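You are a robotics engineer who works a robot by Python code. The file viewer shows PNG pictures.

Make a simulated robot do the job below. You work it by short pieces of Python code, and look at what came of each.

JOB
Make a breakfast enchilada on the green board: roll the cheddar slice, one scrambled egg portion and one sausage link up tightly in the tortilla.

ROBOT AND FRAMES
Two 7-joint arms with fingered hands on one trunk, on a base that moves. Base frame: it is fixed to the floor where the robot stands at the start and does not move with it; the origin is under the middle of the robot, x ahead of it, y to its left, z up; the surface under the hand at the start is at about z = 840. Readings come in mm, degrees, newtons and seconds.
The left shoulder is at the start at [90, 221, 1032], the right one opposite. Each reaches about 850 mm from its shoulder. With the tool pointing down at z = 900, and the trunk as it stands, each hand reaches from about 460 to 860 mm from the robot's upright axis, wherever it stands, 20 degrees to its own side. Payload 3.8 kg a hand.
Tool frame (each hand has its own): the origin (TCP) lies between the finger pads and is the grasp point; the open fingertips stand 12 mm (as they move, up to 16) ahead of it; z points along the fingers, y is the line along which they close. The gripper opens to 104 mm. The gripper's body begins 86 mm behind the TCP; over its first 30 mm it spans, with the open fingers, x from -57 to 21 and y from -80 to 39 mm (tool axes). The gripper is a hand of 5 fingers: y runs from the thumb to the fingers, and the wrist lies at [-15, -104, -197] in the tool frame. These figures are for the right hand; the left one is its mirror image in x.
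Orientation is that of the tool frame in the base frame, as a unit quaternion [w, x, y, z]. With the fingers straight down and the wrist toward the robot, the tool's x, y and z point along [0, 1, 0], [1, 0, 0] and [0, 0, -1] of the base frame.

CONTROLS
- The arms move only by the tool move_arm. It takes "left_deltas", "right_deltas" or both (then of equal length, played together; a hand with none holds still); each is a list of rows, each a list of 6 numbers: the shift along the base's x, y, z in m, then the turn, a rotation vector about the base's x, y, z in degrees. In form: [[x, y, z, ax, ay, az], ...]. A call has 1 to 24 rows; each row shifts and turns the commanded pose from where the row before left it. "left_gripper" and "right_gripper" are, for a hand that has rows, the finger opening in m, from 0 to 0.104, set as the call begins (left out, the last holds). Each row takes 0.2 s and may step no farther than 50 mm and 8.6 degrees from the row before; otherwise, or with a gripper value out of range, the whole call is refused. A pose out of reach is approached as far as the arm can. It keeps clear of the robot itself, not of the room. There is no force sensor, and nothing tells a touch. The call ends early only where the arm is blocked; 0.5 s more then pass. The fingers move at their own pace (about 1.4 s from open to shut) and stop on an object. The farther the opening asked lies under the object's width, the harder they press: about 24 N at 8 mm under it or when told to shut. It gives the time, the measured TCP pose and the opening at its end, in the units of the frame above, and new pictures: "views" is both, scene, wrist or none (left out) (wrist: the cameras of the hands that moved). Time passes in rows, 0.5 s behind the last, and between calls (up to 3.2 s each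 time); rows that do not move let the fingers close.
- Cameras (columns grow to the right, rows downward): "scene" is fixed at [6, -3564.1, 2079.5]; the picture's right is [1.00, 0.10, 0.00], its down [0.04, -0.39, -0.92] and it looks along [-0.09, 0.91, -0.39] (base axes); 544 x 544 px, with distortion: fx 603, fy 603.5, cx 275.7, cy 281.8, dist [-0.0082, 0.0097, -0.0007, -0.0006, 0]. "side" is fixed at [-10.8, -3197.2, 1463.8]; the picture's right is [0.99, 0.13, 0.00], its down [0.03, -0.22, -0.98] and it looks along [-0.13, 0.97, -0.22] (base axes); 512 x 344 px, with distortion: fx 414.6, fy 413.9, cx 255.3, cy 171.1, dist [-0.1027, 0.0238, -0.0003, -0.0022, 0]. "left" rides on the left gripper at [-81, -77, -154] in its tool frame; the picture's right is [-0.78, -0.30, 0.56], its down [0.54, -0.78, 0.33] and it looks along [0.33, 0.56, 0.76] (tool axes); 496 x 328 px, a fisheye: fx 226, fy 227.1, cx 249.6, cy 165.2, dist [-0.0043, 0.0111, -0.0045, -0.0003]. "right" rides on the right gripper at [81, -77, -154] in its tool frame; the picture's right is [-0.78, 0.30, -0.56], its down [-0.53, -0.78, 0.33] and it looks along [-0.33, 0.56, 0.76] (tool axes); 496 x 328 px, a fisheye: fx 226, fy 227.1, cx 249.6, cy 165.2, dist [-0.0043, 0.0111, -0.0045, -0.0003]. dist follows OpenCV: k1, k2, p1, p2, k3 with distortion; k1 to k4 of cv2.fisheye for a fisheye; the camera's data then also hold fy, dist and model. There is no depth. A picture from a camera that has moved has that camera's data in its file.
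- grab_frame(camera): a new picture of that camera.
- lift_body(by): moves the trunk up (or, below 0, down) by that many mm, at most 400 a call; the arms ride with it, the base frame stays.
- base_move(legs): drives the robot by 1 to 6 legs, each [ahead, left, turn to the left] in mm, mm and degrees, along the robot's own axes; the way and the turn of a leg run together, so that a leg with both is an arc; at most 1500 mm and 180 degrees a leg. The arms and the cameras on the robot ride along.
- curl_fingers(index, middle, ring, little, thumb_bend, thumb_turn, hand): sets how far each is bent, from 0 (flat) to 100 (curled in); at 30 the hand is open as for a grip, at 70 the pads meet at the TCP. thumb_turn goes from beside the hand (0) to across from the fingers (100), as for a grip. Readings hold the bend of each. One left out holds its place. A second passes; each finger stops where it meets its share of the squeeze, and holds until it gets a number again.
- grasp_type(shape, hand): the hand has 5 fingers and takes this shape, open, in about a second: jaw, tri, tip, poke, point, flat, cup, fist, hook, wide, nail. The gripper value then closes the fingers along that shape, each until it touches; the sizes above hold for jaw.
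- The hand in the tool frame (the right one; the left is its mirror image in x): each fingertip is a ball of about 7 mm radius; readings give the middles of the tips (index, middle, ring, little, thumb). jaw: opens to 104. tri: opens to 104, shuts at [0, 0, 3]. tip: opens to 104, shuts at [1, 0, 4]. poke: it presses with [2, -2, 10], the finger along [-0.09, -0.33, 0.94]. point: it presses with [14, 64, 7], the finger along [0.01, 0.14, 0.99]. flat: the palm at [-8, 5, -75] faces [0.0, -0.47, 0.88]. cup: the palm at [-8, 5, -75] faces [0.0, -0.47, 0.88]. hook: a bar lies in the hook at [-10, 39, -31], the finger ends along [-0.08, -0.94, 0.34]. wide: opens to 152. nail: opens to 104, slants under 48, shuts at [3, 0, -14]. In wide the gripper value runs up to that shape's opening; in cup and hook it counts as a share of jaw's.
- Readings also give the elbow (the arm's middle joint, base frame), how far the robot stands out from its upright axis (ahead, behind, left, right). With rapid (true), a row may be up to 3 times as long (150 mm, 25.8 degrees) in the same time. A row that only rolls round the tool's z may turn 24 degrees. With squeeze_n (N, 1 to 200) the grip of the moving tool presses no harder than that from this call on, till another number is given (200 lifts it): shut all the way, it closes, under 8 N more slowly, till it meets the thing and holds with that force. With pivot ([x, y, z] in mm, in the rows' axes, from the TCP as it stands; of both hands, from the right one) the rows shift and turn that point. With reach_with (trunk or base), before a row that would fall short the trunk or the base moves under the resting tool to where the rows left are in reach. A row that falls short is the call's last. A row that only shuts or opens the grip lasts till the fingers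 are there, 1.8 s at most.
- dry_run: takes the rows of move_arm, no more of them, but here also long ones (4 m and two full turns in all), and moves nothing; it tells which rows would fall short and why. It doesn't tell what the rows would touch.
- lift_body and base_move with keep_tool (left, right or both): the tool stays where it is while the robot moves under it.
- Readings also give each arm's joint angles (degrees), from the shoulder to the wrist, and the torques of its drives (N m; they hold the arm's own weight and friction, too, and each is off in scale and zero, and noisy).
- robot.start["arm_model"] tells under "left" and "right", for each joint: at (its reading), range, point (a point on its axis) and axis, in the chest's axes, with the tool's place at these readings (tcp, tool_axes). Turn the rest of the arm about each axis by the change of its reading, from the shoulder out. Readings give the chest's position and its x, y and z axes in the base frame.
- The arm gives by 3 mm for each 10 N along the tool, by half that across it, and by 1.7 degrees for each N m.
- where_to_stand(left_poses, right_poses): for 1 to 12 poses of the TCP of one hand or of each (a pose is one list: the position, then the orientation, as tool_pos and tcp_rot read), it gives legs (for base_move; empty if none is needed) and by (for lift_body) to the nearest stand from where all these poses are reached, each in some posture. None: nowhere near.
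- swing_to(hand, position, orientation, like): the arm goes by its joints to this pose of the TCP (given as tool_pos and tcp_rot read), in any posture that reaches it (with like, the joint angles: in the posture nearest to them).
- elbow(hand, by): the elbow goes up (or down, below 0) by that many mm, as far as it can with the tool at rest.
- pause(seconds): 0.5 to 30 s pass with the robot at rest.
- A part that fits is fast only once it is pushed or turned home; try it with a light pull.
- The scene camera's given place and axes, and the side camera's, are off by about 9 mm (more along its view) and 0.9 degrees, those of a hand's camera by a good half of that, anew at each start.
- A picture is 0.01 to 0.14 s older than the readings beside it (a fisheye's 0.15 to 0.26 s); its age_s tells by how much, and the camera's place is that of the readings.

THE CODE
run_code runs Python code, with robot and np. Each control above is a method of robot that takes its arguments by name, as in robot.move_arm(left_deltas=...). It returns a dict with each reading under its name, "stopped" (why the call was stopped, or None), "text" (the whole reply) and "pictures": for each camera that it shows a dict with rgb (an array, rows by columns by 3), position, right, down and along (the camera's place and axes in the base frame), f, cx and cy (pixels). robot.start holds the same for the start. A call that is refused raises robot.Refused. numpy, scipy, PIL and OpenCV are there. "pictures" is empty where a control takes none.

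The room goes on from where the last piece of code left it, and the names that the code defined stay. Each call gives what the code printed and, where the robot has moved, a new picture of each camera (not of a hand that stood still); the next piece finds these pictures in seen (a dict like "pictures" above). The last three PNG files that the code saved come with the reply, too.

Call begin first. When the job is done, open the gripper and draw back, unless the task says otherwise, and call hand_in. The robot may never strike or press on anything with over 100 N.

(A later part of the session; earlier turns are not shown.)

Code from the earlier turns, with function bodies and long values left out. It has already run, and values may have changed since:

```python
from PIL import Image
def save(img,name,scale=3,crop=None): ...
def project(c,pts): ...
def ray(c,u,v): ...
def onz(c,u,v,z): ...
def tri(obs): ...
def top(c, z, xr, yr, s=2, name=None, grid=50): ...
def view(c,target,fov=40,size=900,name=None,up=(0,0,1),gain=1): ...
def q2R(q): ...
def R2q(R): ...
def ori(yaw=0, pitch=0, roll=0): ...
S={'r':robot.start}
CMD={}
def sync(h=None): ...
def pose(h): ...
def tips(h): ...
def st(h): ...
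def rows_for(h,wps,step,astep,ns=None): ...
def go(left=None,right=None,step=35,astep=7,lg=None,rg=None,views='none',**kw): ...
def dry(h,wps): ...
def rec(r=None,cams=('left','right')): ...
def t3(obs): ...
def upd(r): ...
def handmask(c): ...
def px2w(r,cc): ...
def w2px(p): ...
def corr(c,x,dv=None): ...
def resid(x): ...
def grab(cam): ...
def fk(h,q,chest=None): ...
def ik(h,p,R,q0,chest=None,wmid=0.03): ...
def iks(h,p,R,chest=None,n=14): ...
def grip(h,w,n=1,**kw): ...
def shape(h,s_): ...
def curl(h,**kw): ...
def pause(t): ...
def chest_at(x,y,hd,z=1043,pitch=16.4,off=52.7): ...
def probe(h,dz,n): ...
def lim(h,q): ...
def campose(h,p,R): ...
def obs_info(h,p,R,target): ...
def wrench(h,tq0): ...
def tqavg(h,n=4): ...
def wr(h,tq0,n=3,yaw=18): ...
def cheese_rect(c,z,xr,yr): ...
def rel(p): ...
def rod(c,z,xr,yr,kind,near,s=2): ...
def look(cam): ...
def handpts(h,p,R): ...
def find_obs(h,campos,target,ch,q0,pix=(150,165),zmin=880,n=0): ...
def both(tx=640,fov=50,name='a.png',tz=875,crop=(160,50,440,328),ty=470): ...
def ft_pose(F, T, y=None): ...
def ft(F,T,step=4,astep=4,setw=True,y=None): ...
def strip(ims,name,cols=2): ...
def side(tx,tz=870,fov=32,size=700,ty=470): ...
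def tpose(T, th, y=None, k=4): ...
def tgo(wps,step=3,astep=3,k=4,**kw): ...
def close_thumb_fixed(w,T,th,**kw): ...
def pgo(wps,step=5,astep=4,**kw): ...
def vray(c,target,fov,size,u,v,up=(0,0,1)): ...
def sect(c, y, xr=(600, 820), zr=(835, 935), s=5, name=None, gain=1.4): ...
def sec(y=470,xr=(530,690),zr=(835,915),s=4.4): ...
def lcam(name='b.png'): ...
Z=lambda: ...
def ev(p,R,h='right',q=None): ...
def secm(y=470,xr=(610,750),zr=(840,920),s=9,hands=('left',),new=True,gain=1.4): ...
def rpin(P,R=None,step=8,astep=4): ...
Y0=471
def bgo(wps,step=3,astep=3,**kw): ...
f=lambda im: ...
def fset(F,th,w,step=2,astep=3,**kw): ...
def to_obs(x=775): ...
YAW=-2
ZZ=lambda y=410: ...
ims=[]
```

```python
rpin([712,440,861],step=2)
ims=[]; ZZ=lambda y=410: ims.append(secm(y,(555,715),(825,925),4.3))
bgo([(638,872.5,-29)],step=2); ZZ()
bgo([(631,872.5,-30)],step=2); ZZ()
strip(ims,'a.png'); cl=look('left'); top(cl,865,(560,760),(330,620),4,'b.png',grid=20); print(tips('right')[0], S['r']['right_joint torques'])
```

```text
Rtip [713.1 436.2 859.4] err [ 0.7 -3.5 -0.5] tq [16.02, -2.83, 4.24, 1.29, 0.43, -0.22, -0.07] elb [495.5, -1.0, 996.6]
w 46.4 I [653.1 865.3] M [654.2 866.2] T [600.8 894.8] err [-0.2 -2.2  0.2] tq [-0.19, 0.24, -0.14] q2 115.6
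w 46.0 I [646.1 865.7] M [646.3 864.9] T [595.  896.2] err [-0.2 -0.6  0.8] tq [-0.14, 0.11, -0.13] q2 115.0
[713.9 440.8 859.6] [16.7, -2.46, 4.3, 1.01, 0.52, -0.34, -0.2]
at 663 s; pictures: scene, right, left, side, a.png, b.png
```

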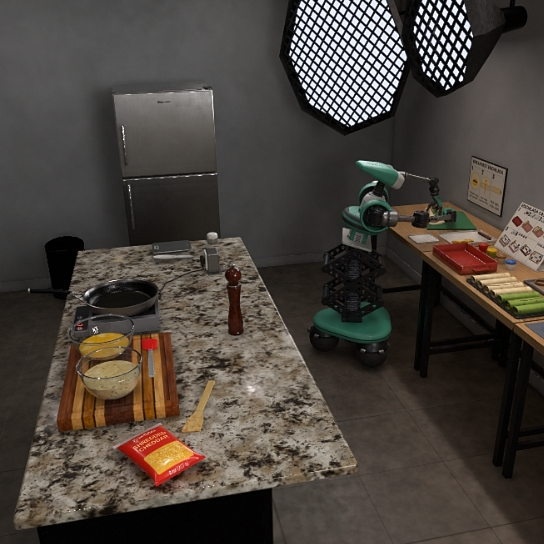

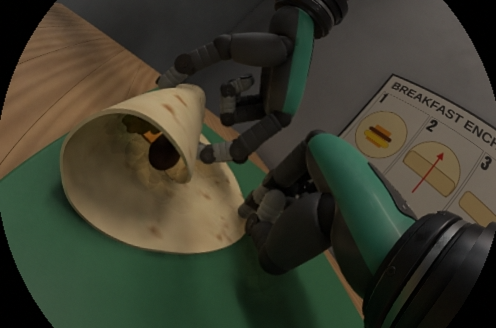

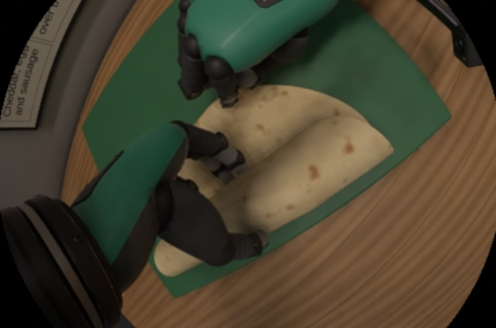

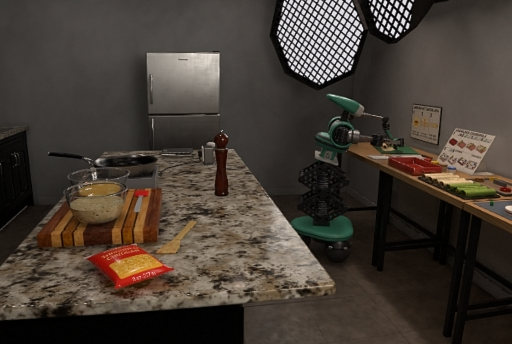

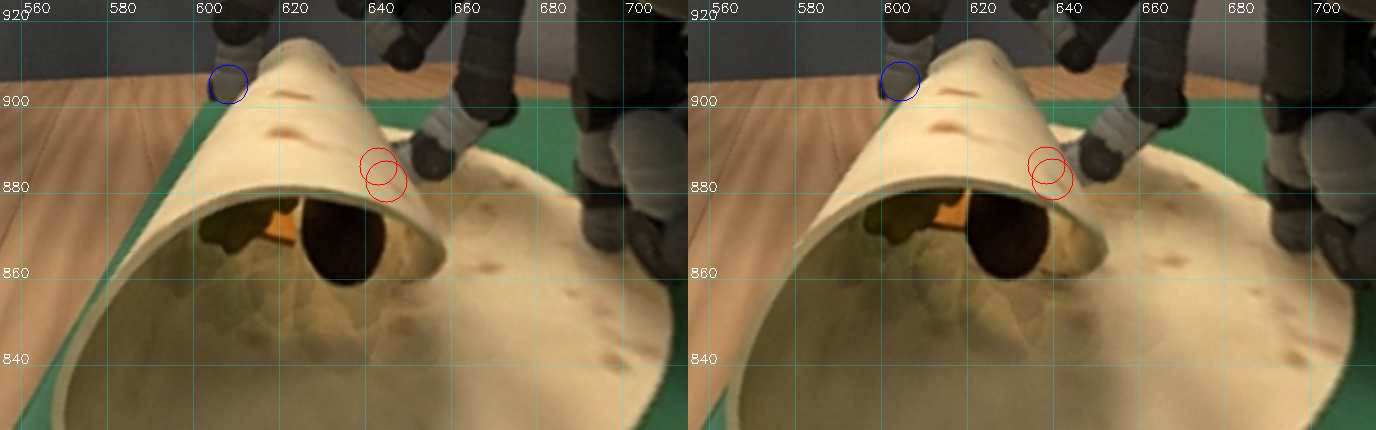

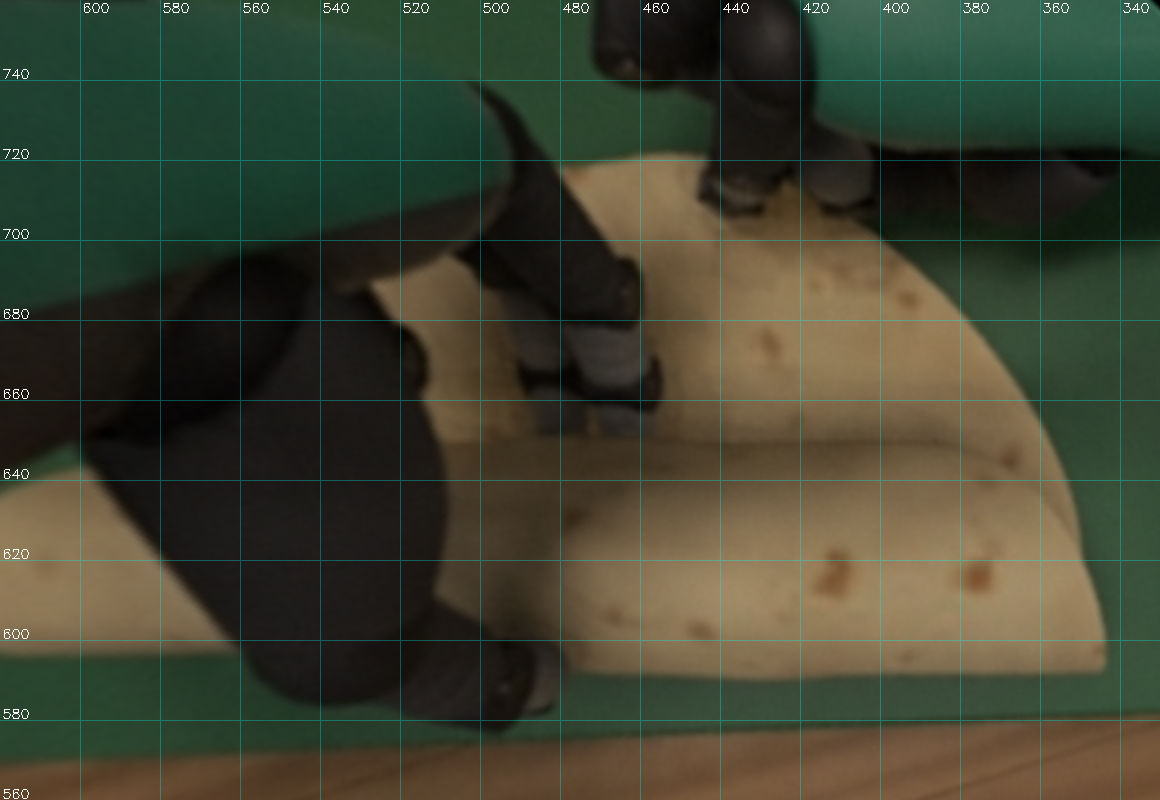

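```python
ims=[]
bgo([(625,872,-31)],step=2); ZZ()
bgo([(620,871.5,-31)],step=2); ZZ()
strip(ims,'a.png'); cl=look('left'); top(cl,865,(560,760),(330,620),4,'b.png',grid=20); print(tips('right')[0], S['r']['right_joint torques'])
```

```text
w 45.9 I [638.4 862.7] M [639.7 862. ] T [589.1 894.4] err [-0.5 -0.1 -1.3] tq [-0.21, 0.3, -0.13] q2 114.7
w 45.9 I [633.3 864.2] M [634.6 863.5] T [584.  895.9] err [-0.6  1.   0.7] tq [-0.24, 0.22, -0.08] q2 113.6
[713.6 442.7 859.5] [17.52, -2.14, 5.0, 1.07, 0.79, -0.16, -0.05]
at 668 s; pictures: scene, left, side, a.png, b.png
```

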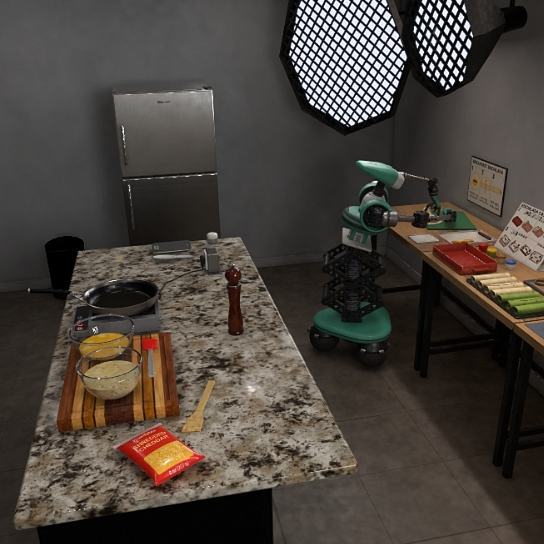

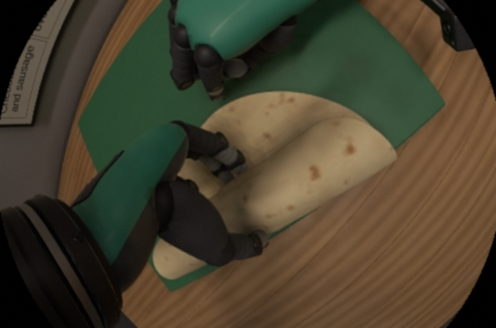

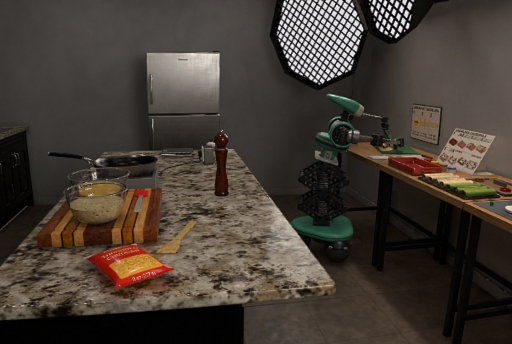

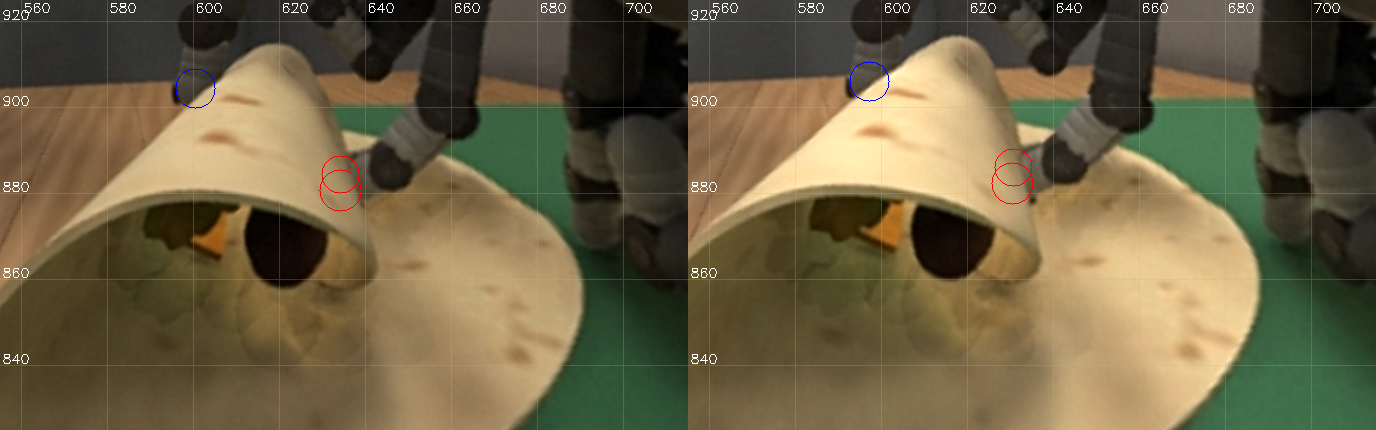

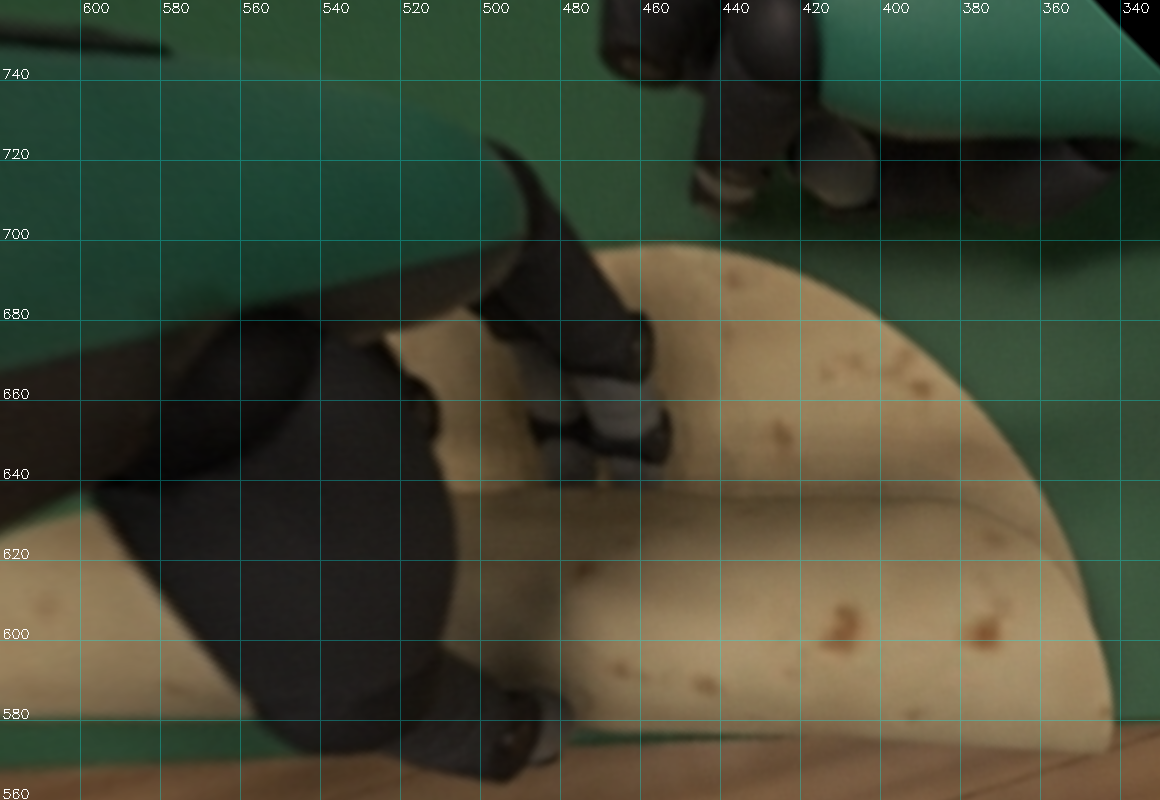

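```python
rpin([712,440,872],step=4); rpin([684,441,872],step=7); rpin([684,441,862],step=3); rpin([684,441,859.5],step=2); rpin([684,441,857.5],step=2)
ims=[]; ZZ()
rpin([694,441,857.5],step=2); ZZ()
rpin([704,441,857.5],step=2); ZZ()
strip(ims,'a.png'); cl=look('left'); top(cl,865,(560,760),(330,620),4,'b.png',grid=20); st('left'); print(S['r']['left_joint torques'])
```

```text
Rtip [712.6 436.9 870.6] err [ 0.6 -3.1 -1.3] tq [18.23, -2.21, 5.25, 1.24, 0.73, -0.25, 0.02] elb [493.0, -11.6, 1001.6]
Rtip [685.5 437.5 869.1] err [ 1.5 -3.5 -2.8] tq [18.03, -1.65, 6.21, 0.76, 0.52, -0.31, -0.02] elb [504.4, -37.2, 1004.5]
Rtip [683.  439.3 861.5] err [ 0.1 -3.1 -0.8] tq [17.43, -2.21, 5.81, 1.73, 0.47, -0.17, 0.02] elb [506.2, -38.9, 999.3]
Rtip [684.9 439.  860.8] err [ 0.1 -3.   0.9] tq [15.4, -1.59, 5.1, 1.44, 0.13, -0.25, -0.1] elb [502.6, -37.2, 996.1]
Rtip [684.4 439.7 857.7] err [-0.5 -3.  -0.2] tq [13.69, -1.44, 3.49, 1.19, -0.19, -0.1, -0.08] elb [501.8, -37.0, 992.6]
Rtip [689.6 432.8 858.9] err [-2.6 -1.3  3.3] tq [12.81, 1.85, 0.78, -1.47, -1.1, -0.81, -0.32] elb [503.5, -32.9, 994.1]
Rtip [702.3 435.2 860.6] err [-1.9 -4.5  3.1] tq [14.48, -0.67, 2.8, -0.7, -0.33, -0.86, -0.33] elb [495.9, -10.8, 992.0]
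left pos [610.5 471.2 884. ] err [-0.7 -0.8  1.8] rerr [-0.4 -0.3  0.1] w 45.9 bend [52.0, 52.0, 99.0, 100.0, 52.0, 100.0]
[8.62, 11.57, 13.1, -2.55, -0.07, 0.04, -0.19]
at 679 s; pictures: scene, right, side, a.png, b.png
```

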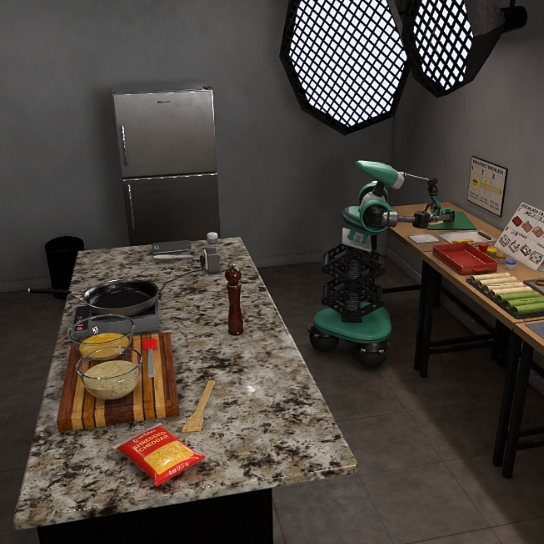

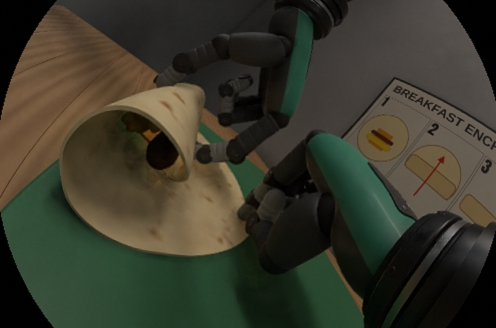

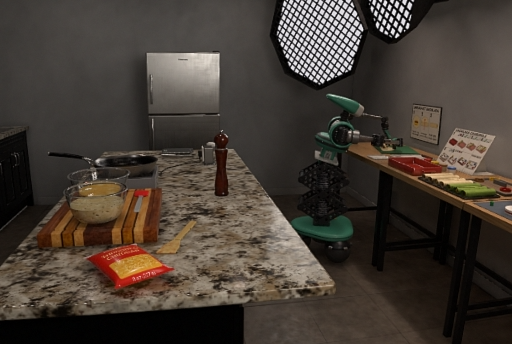

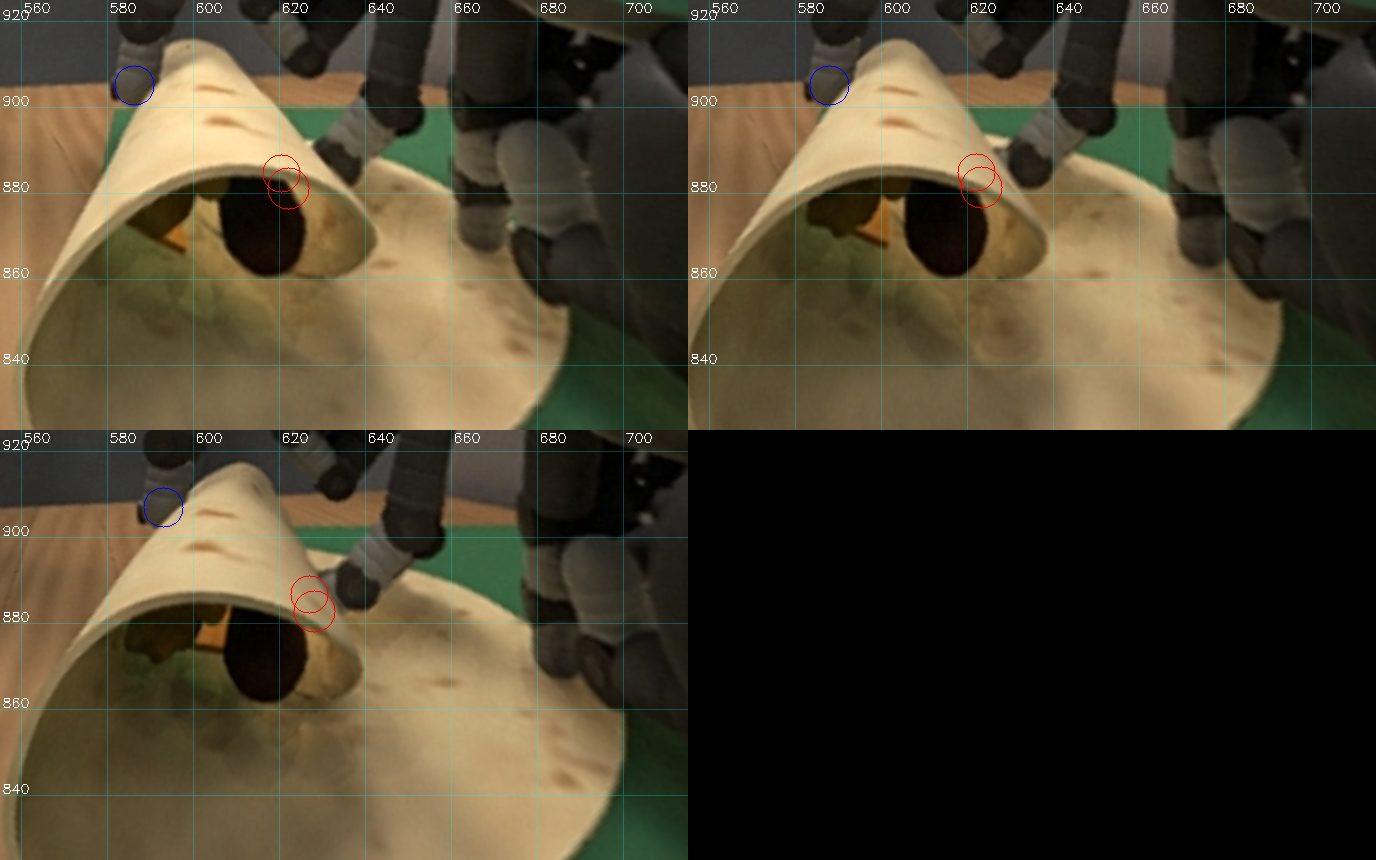

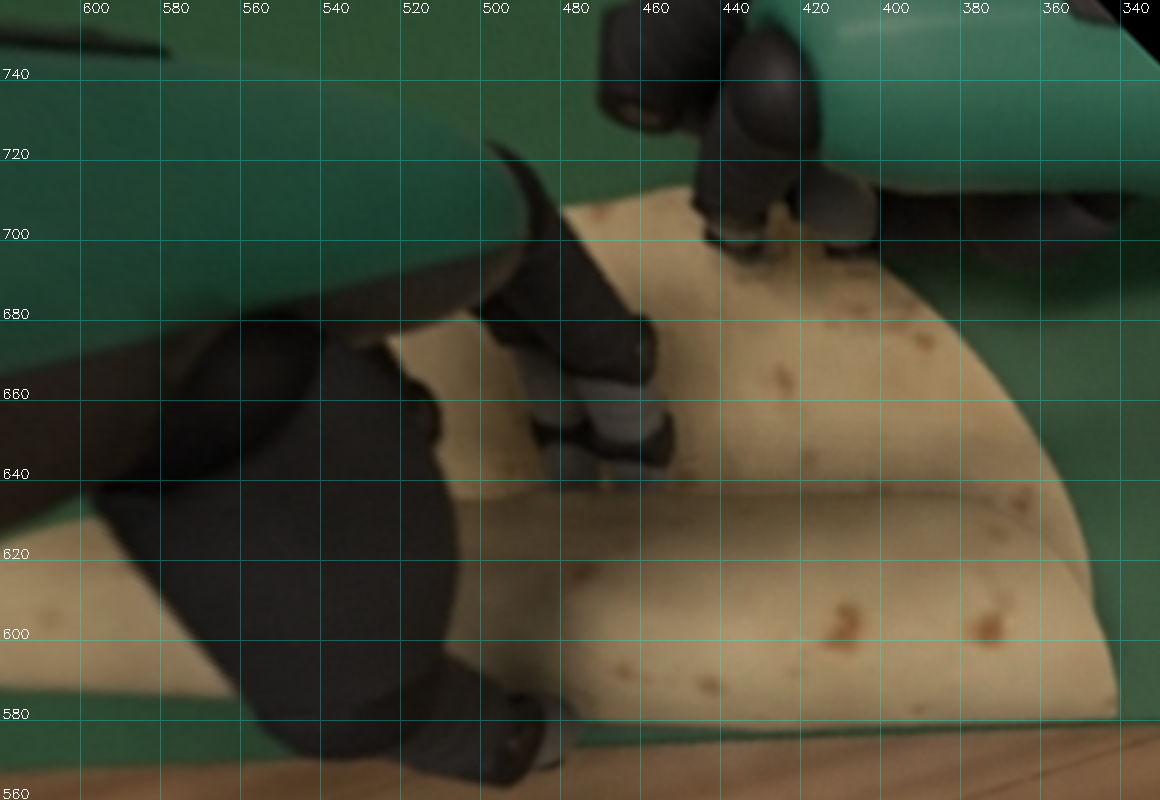

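```python
Image.fromarray(secm(410,(560,660),(840,910),12,gain=2.0)).save('a.png')
rpin([710,441,858],step=1.5); st('left'); print(S['r']['left_joint torques'])
Image.fromarray(secm(410,(560,660),(840,910),12,gain=2.0)).save('b.png')
cl=look('left'); top(cl,865,(560,760),(330,620),4,'c.png',grid=20)
```

```text
Rtip [705.8 436.4 858. ] err [-3.1 -2.4  1. ] tq [13.97, 0.21, 2.47, -0.96, -0.49, -1.01, -0.4] elb [494.5, 0.4, 995.6]
left pos [610.5 471.  884.2] err [-0.7 -1.   2. ] rerr [-0.4 -0.4  0.1] w 45.5 bend [51.0, 52.0, 99.0, 100.0, 52.0, 100.0]
[8.87, 11.05, 12.76, -2.15, -0.09, -0.05, -0.16]
at 682 s; pictures: scene, right, side, a.png, b.png, c.png
```

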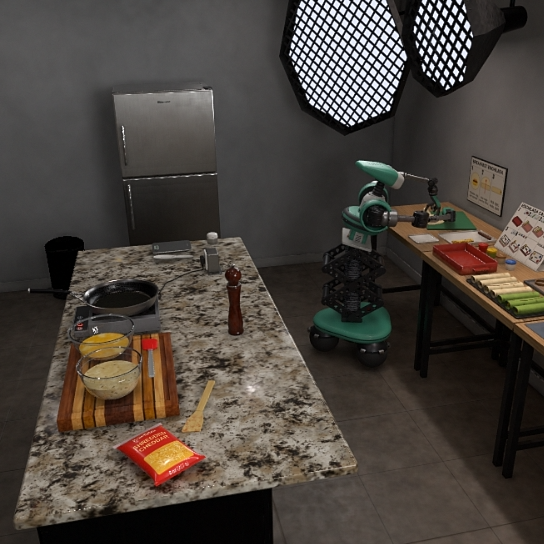

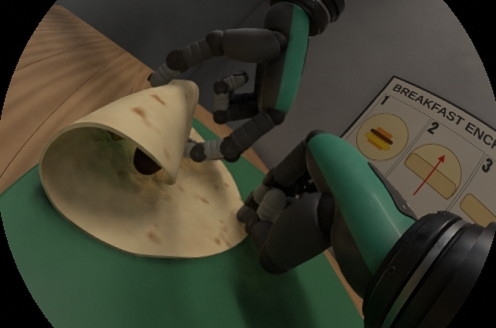

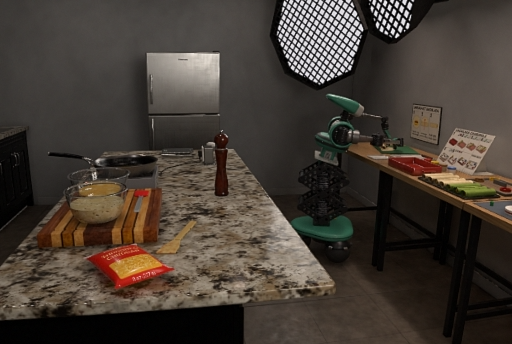

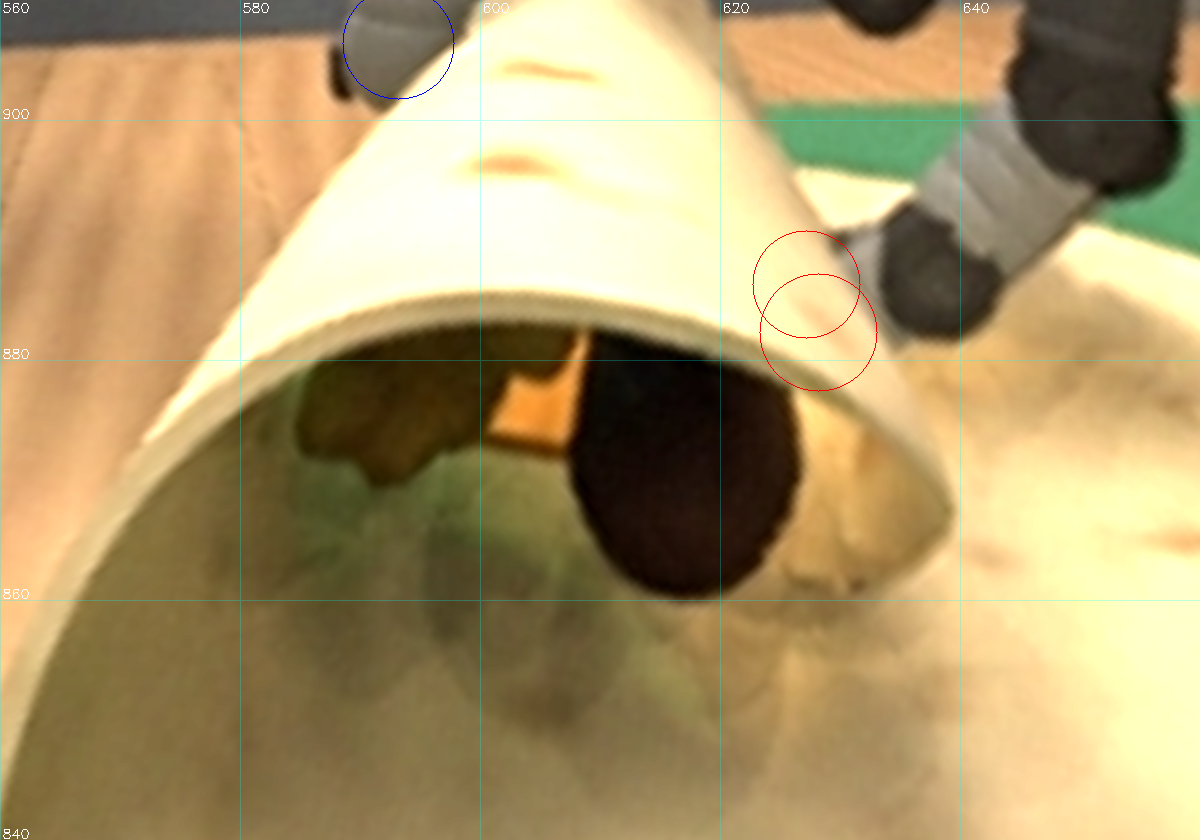

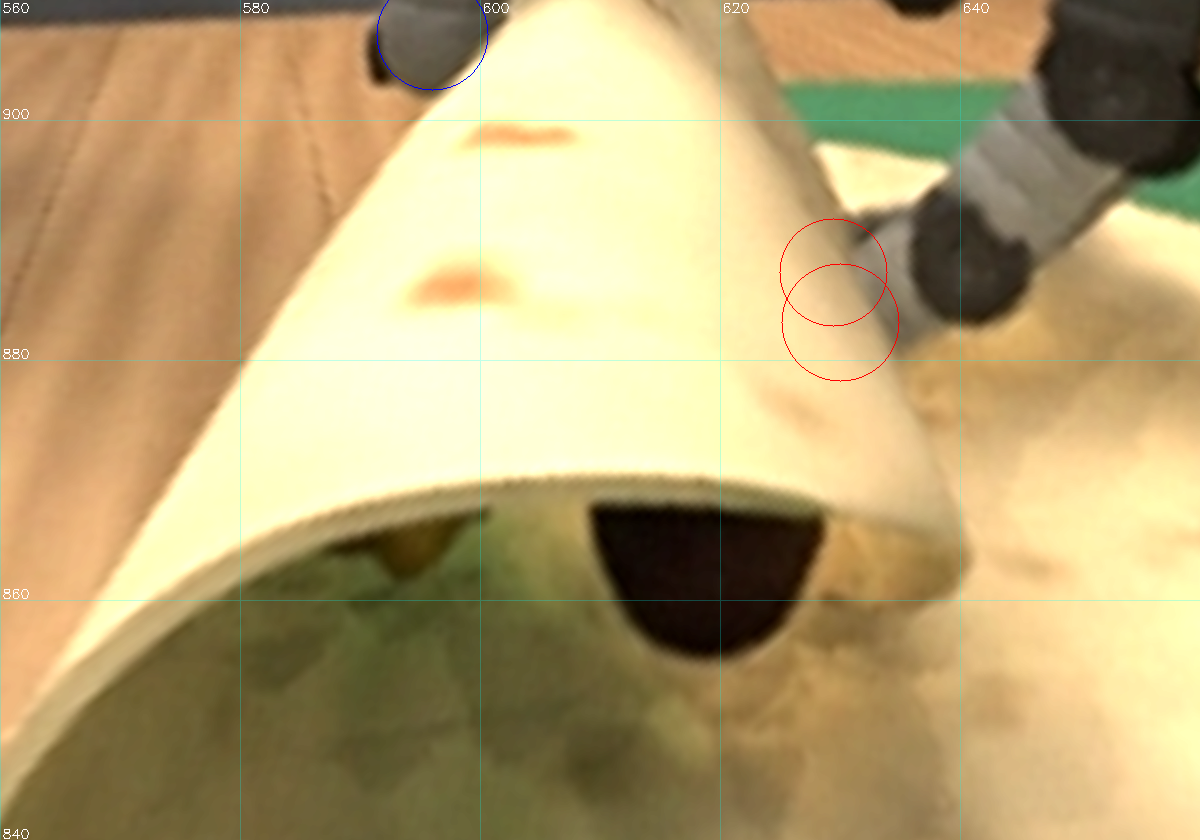

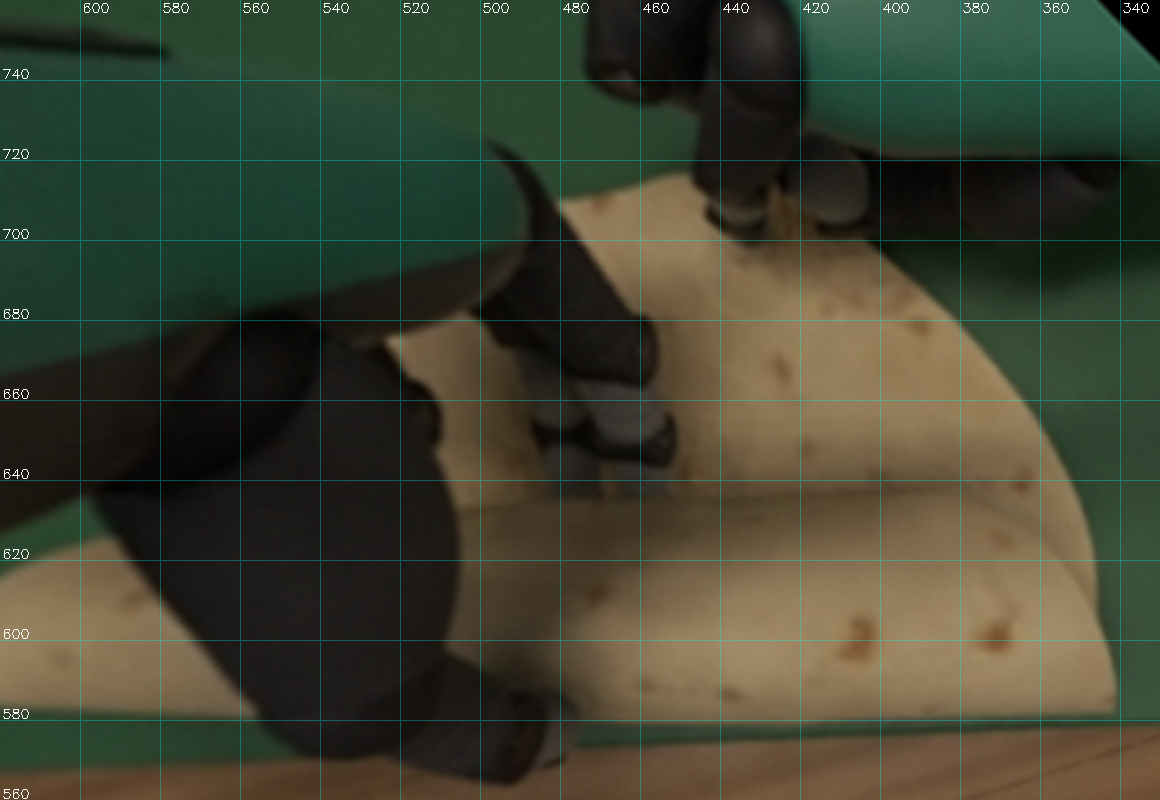

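```python
ims=[]; ZZ=lambda y=410: ims.append(secm(y,(555,675),(835,915),5.8,gain=1.7))
bgo([(620.5,868,-25)],step=1.5); ZZ()
bgo([(620,864.5,-18)],step=1.5); ZZ()
strip(ims,'a.png'); cl=look('left'); top(cl,865,(560,760),(330,620),4,'b.png',grid=20); print(tips('right')[0], S['r']['right_joint torques'])
```

```text
w 45.4 I [636.  861.8] M [636.4 862.1] T [582.2 888.9] err [-0.2  0.1  1.2] tq [-0.28, 0.12, -0.11] q2 108.2
w 45.4 I [636.8 861.5] M [635.3 861.2] T [580.1 880.6] err [ 0.4 -1.   1.4] tq [-0.26, 0.3, -0.12] q2 99.3
[706.7 435.1 857.7] [13.44, -1.27, 1.85, 0.74, -0.46, 0.11, -0.19]
at 686 s; pictures: scene, left, side, a.png, b.png
```

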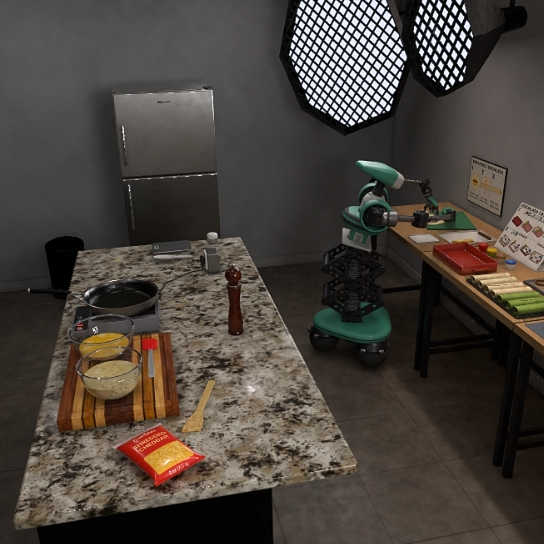

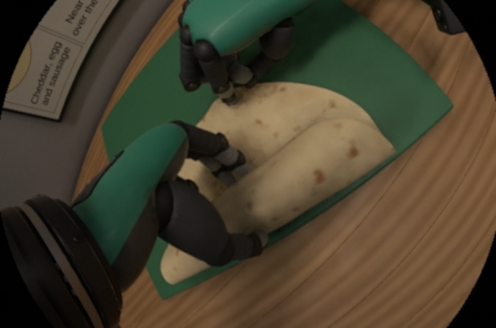

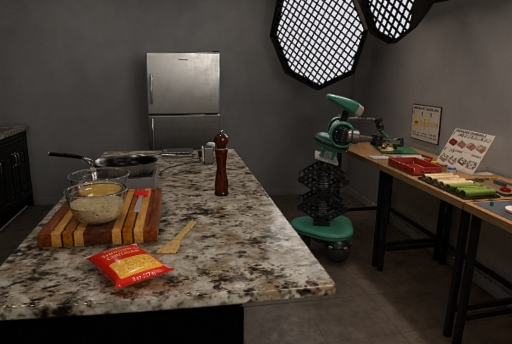

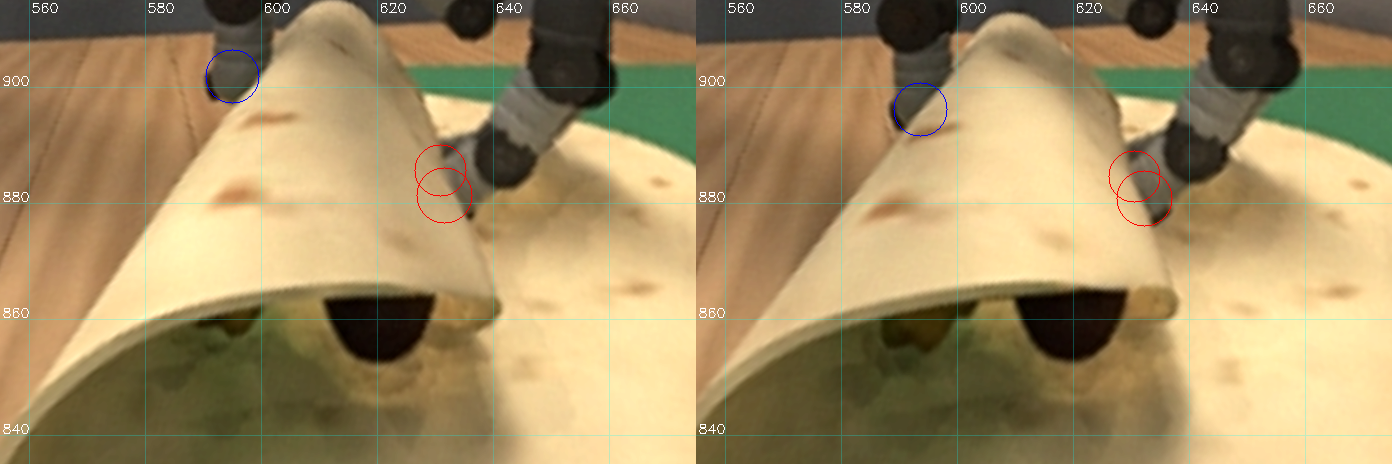

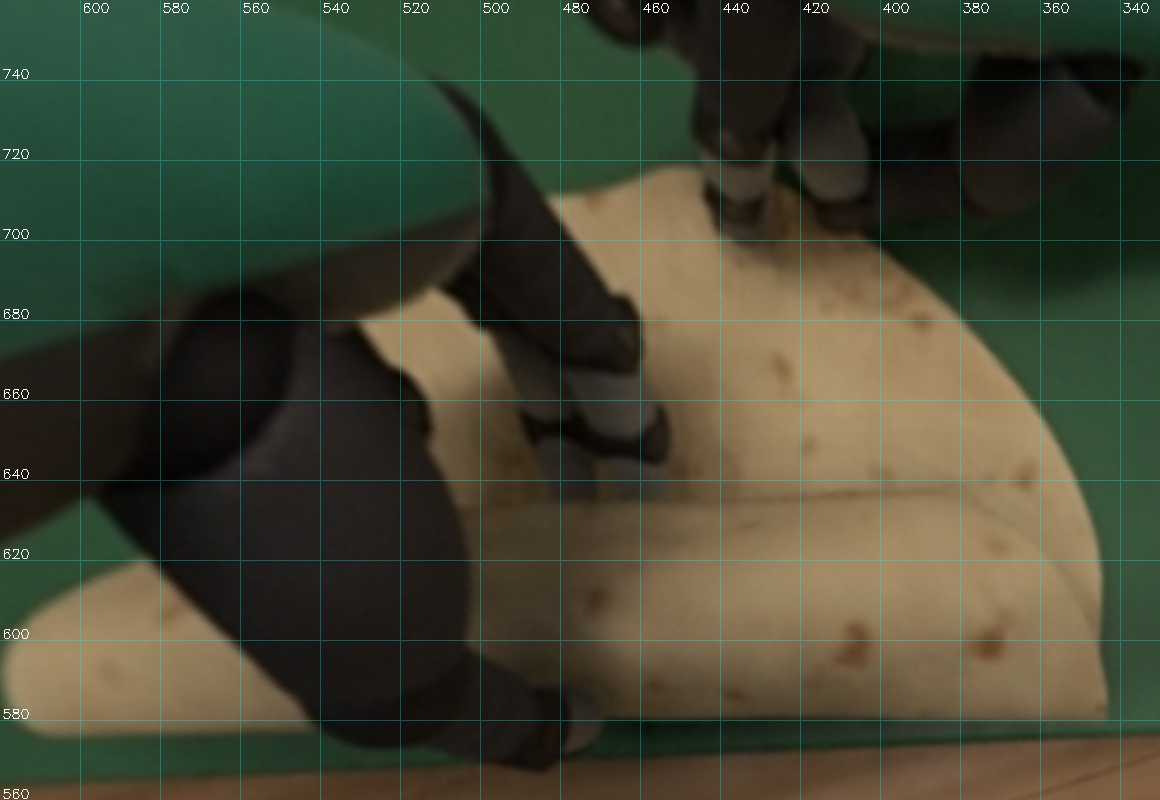

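```python
to_obs(748); print(S['r']['right_elbow'])
Image.fromarray(secm(410,(560,680),(840,915),11,gain=1.7)).save('a.png')
cl=look('left'); top(cl,860,(560,760),(330,620),4,'b.png',grid=20); st('left')
```

```text
Rtip [712.5 441.7 881.6] err [-0.  -2.2 -1.5] tq [17.37, -2.21, 5.14, 0.82, 0.72, -0.14, -0.04] elb [495.9, -5.7, 1004.9]
Rtip [721.  366.8 912.5] err [ 1.  -3.2 -2.5] tq [18.33, -1.42, 6.45, 0.51, 0.7, -0.16, 0.05] elb [513.3, -87.8, 1026.0]
[499.5, -135.4, 946.5]
left pos [610.  472.  874.3] err [ 0.9 -0.1  1.4] rerr [-0.5 -0.   0.5] w 43.6 bend [53.0, 53.0, 99.0, 100.0, 53.0, 100.0]
at 694 s; pictures: scene, right, side, a.png, b.png
```

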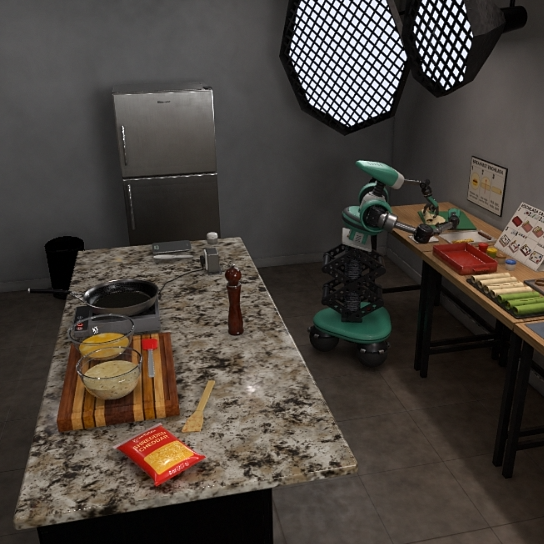

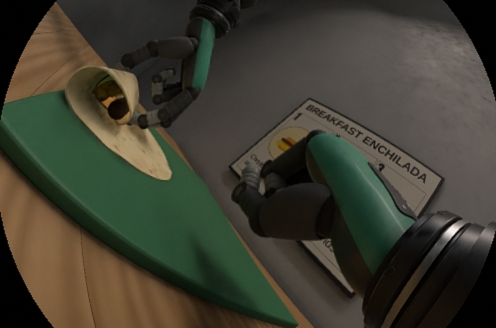

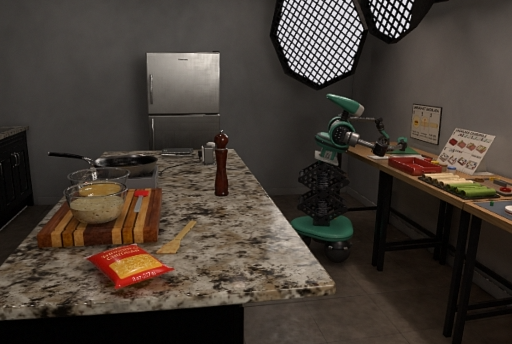

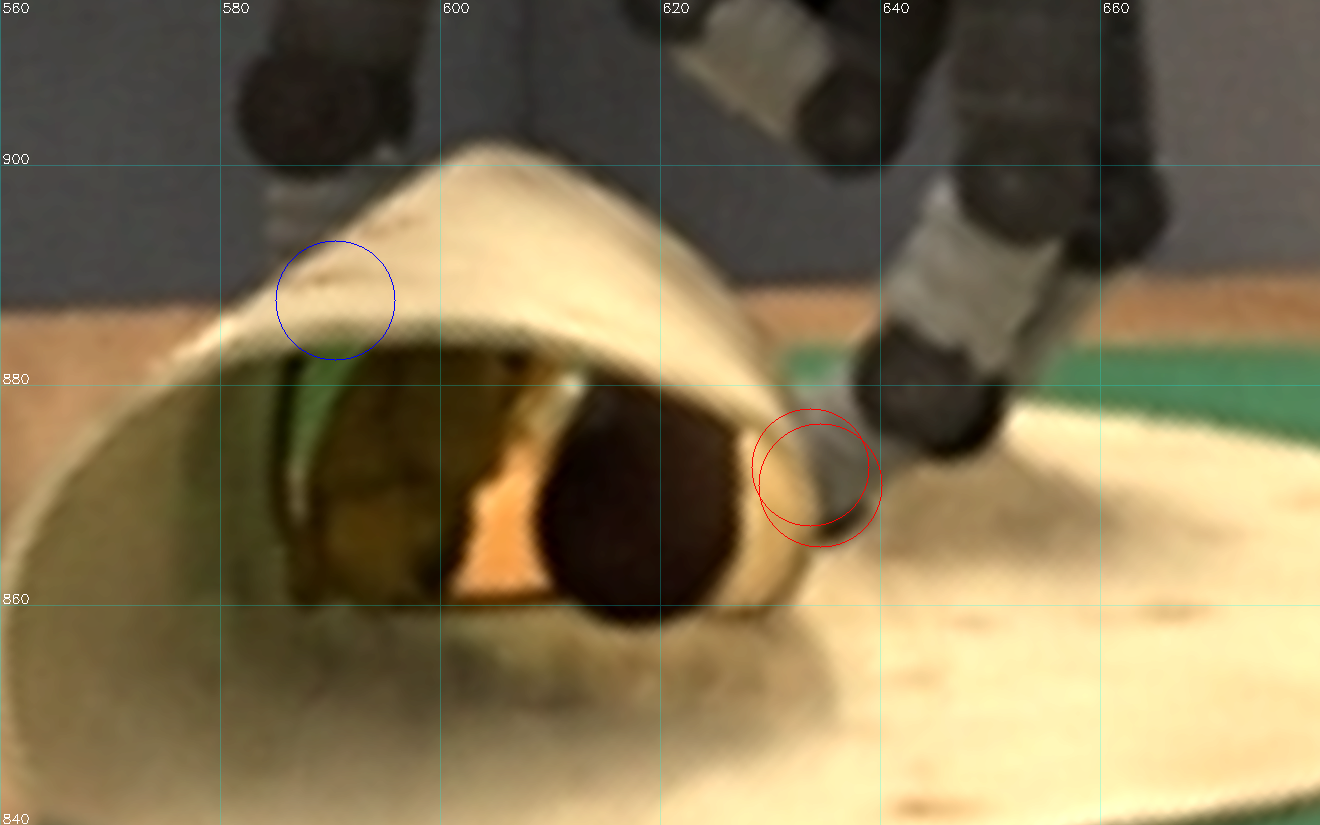

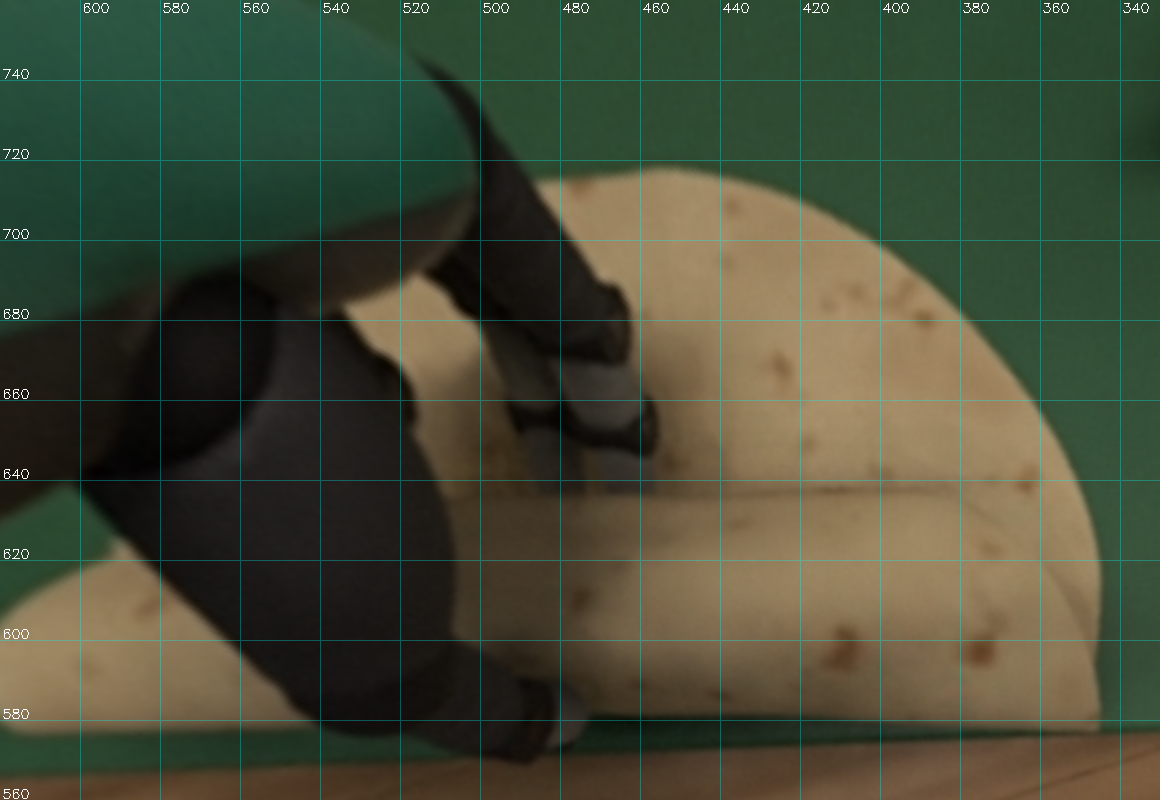

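```python
r=upd(robot.elbow(hand='right',by=60)); print(S['r']['right_elbow']); st('right')
ims=[]; ZZ=lambda y=410: ims.append(secm(y,(565,685),(840,920),5.8,gain=1.6))
def tset(T,th,w,step=2,astep=3,setw=True,**kw):
    R=ori(YAW,th); go(left=(np.array([T[0],Y0,T[1]])-R.apply([0,-(w/2+7.3),2.5]),R),lg=w if setw else None,step=step,astep=astep,**kw)
    t=tips('left'); print('w %.1f'%S['r']['left_grip_width'],'I',t[0][[0,2]],'M',t[1][[0,2]],'T',t[4][[0,2]],'err',np.round(pose('left')[0]-CMD['left'][0],1),'tq',S['r']['left_joint torques'][4:])
YAW=0
print(tips('left')[[0,1,4]])
tset((583,880),-14,52,step=5); ZZ()
tset((587,884.5),-14,58,step=3); ZZ()
tset((593,890),-16,58,step=2,setw=False); ZZ()
strip(ims,'a.png')
```

```text
[509.3, -134.6, 1002.2]
right pos [749.  333.2 902.6] err [ 1.  -1.8 -3.4] rerr [-0.3  0.3  0.2] w 0.0 bend [100.0, 100.0, 100.0, 100.0, 86.0, 84.0]
[[636.5 461.6 861.9]
 [635.9 478.5 861. ]
 [580.6 472.5 881.5]]
w 52.7 I [645.1 861.9] M [645.2 862.3] T [579.8 879.6] err [-1.4 -0.2 -0.3] tq [-0.44, 0.49, -0.11]
w 58.5 I [657.3 864.3] M [657.  863.6] T [585.2 883. ] err [ 0.3  0.2 -1.8] tq [-0.39, 0.55, -0.18]
w 57.7 I [662.1 869.6] M [661.7 869. ] T [592.8 889.8] err [-0.3 -1.4  0.4] tq [-0.46, 0.6, -0.04]
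at 701 s; pictures: scene, left, side, a.png
```

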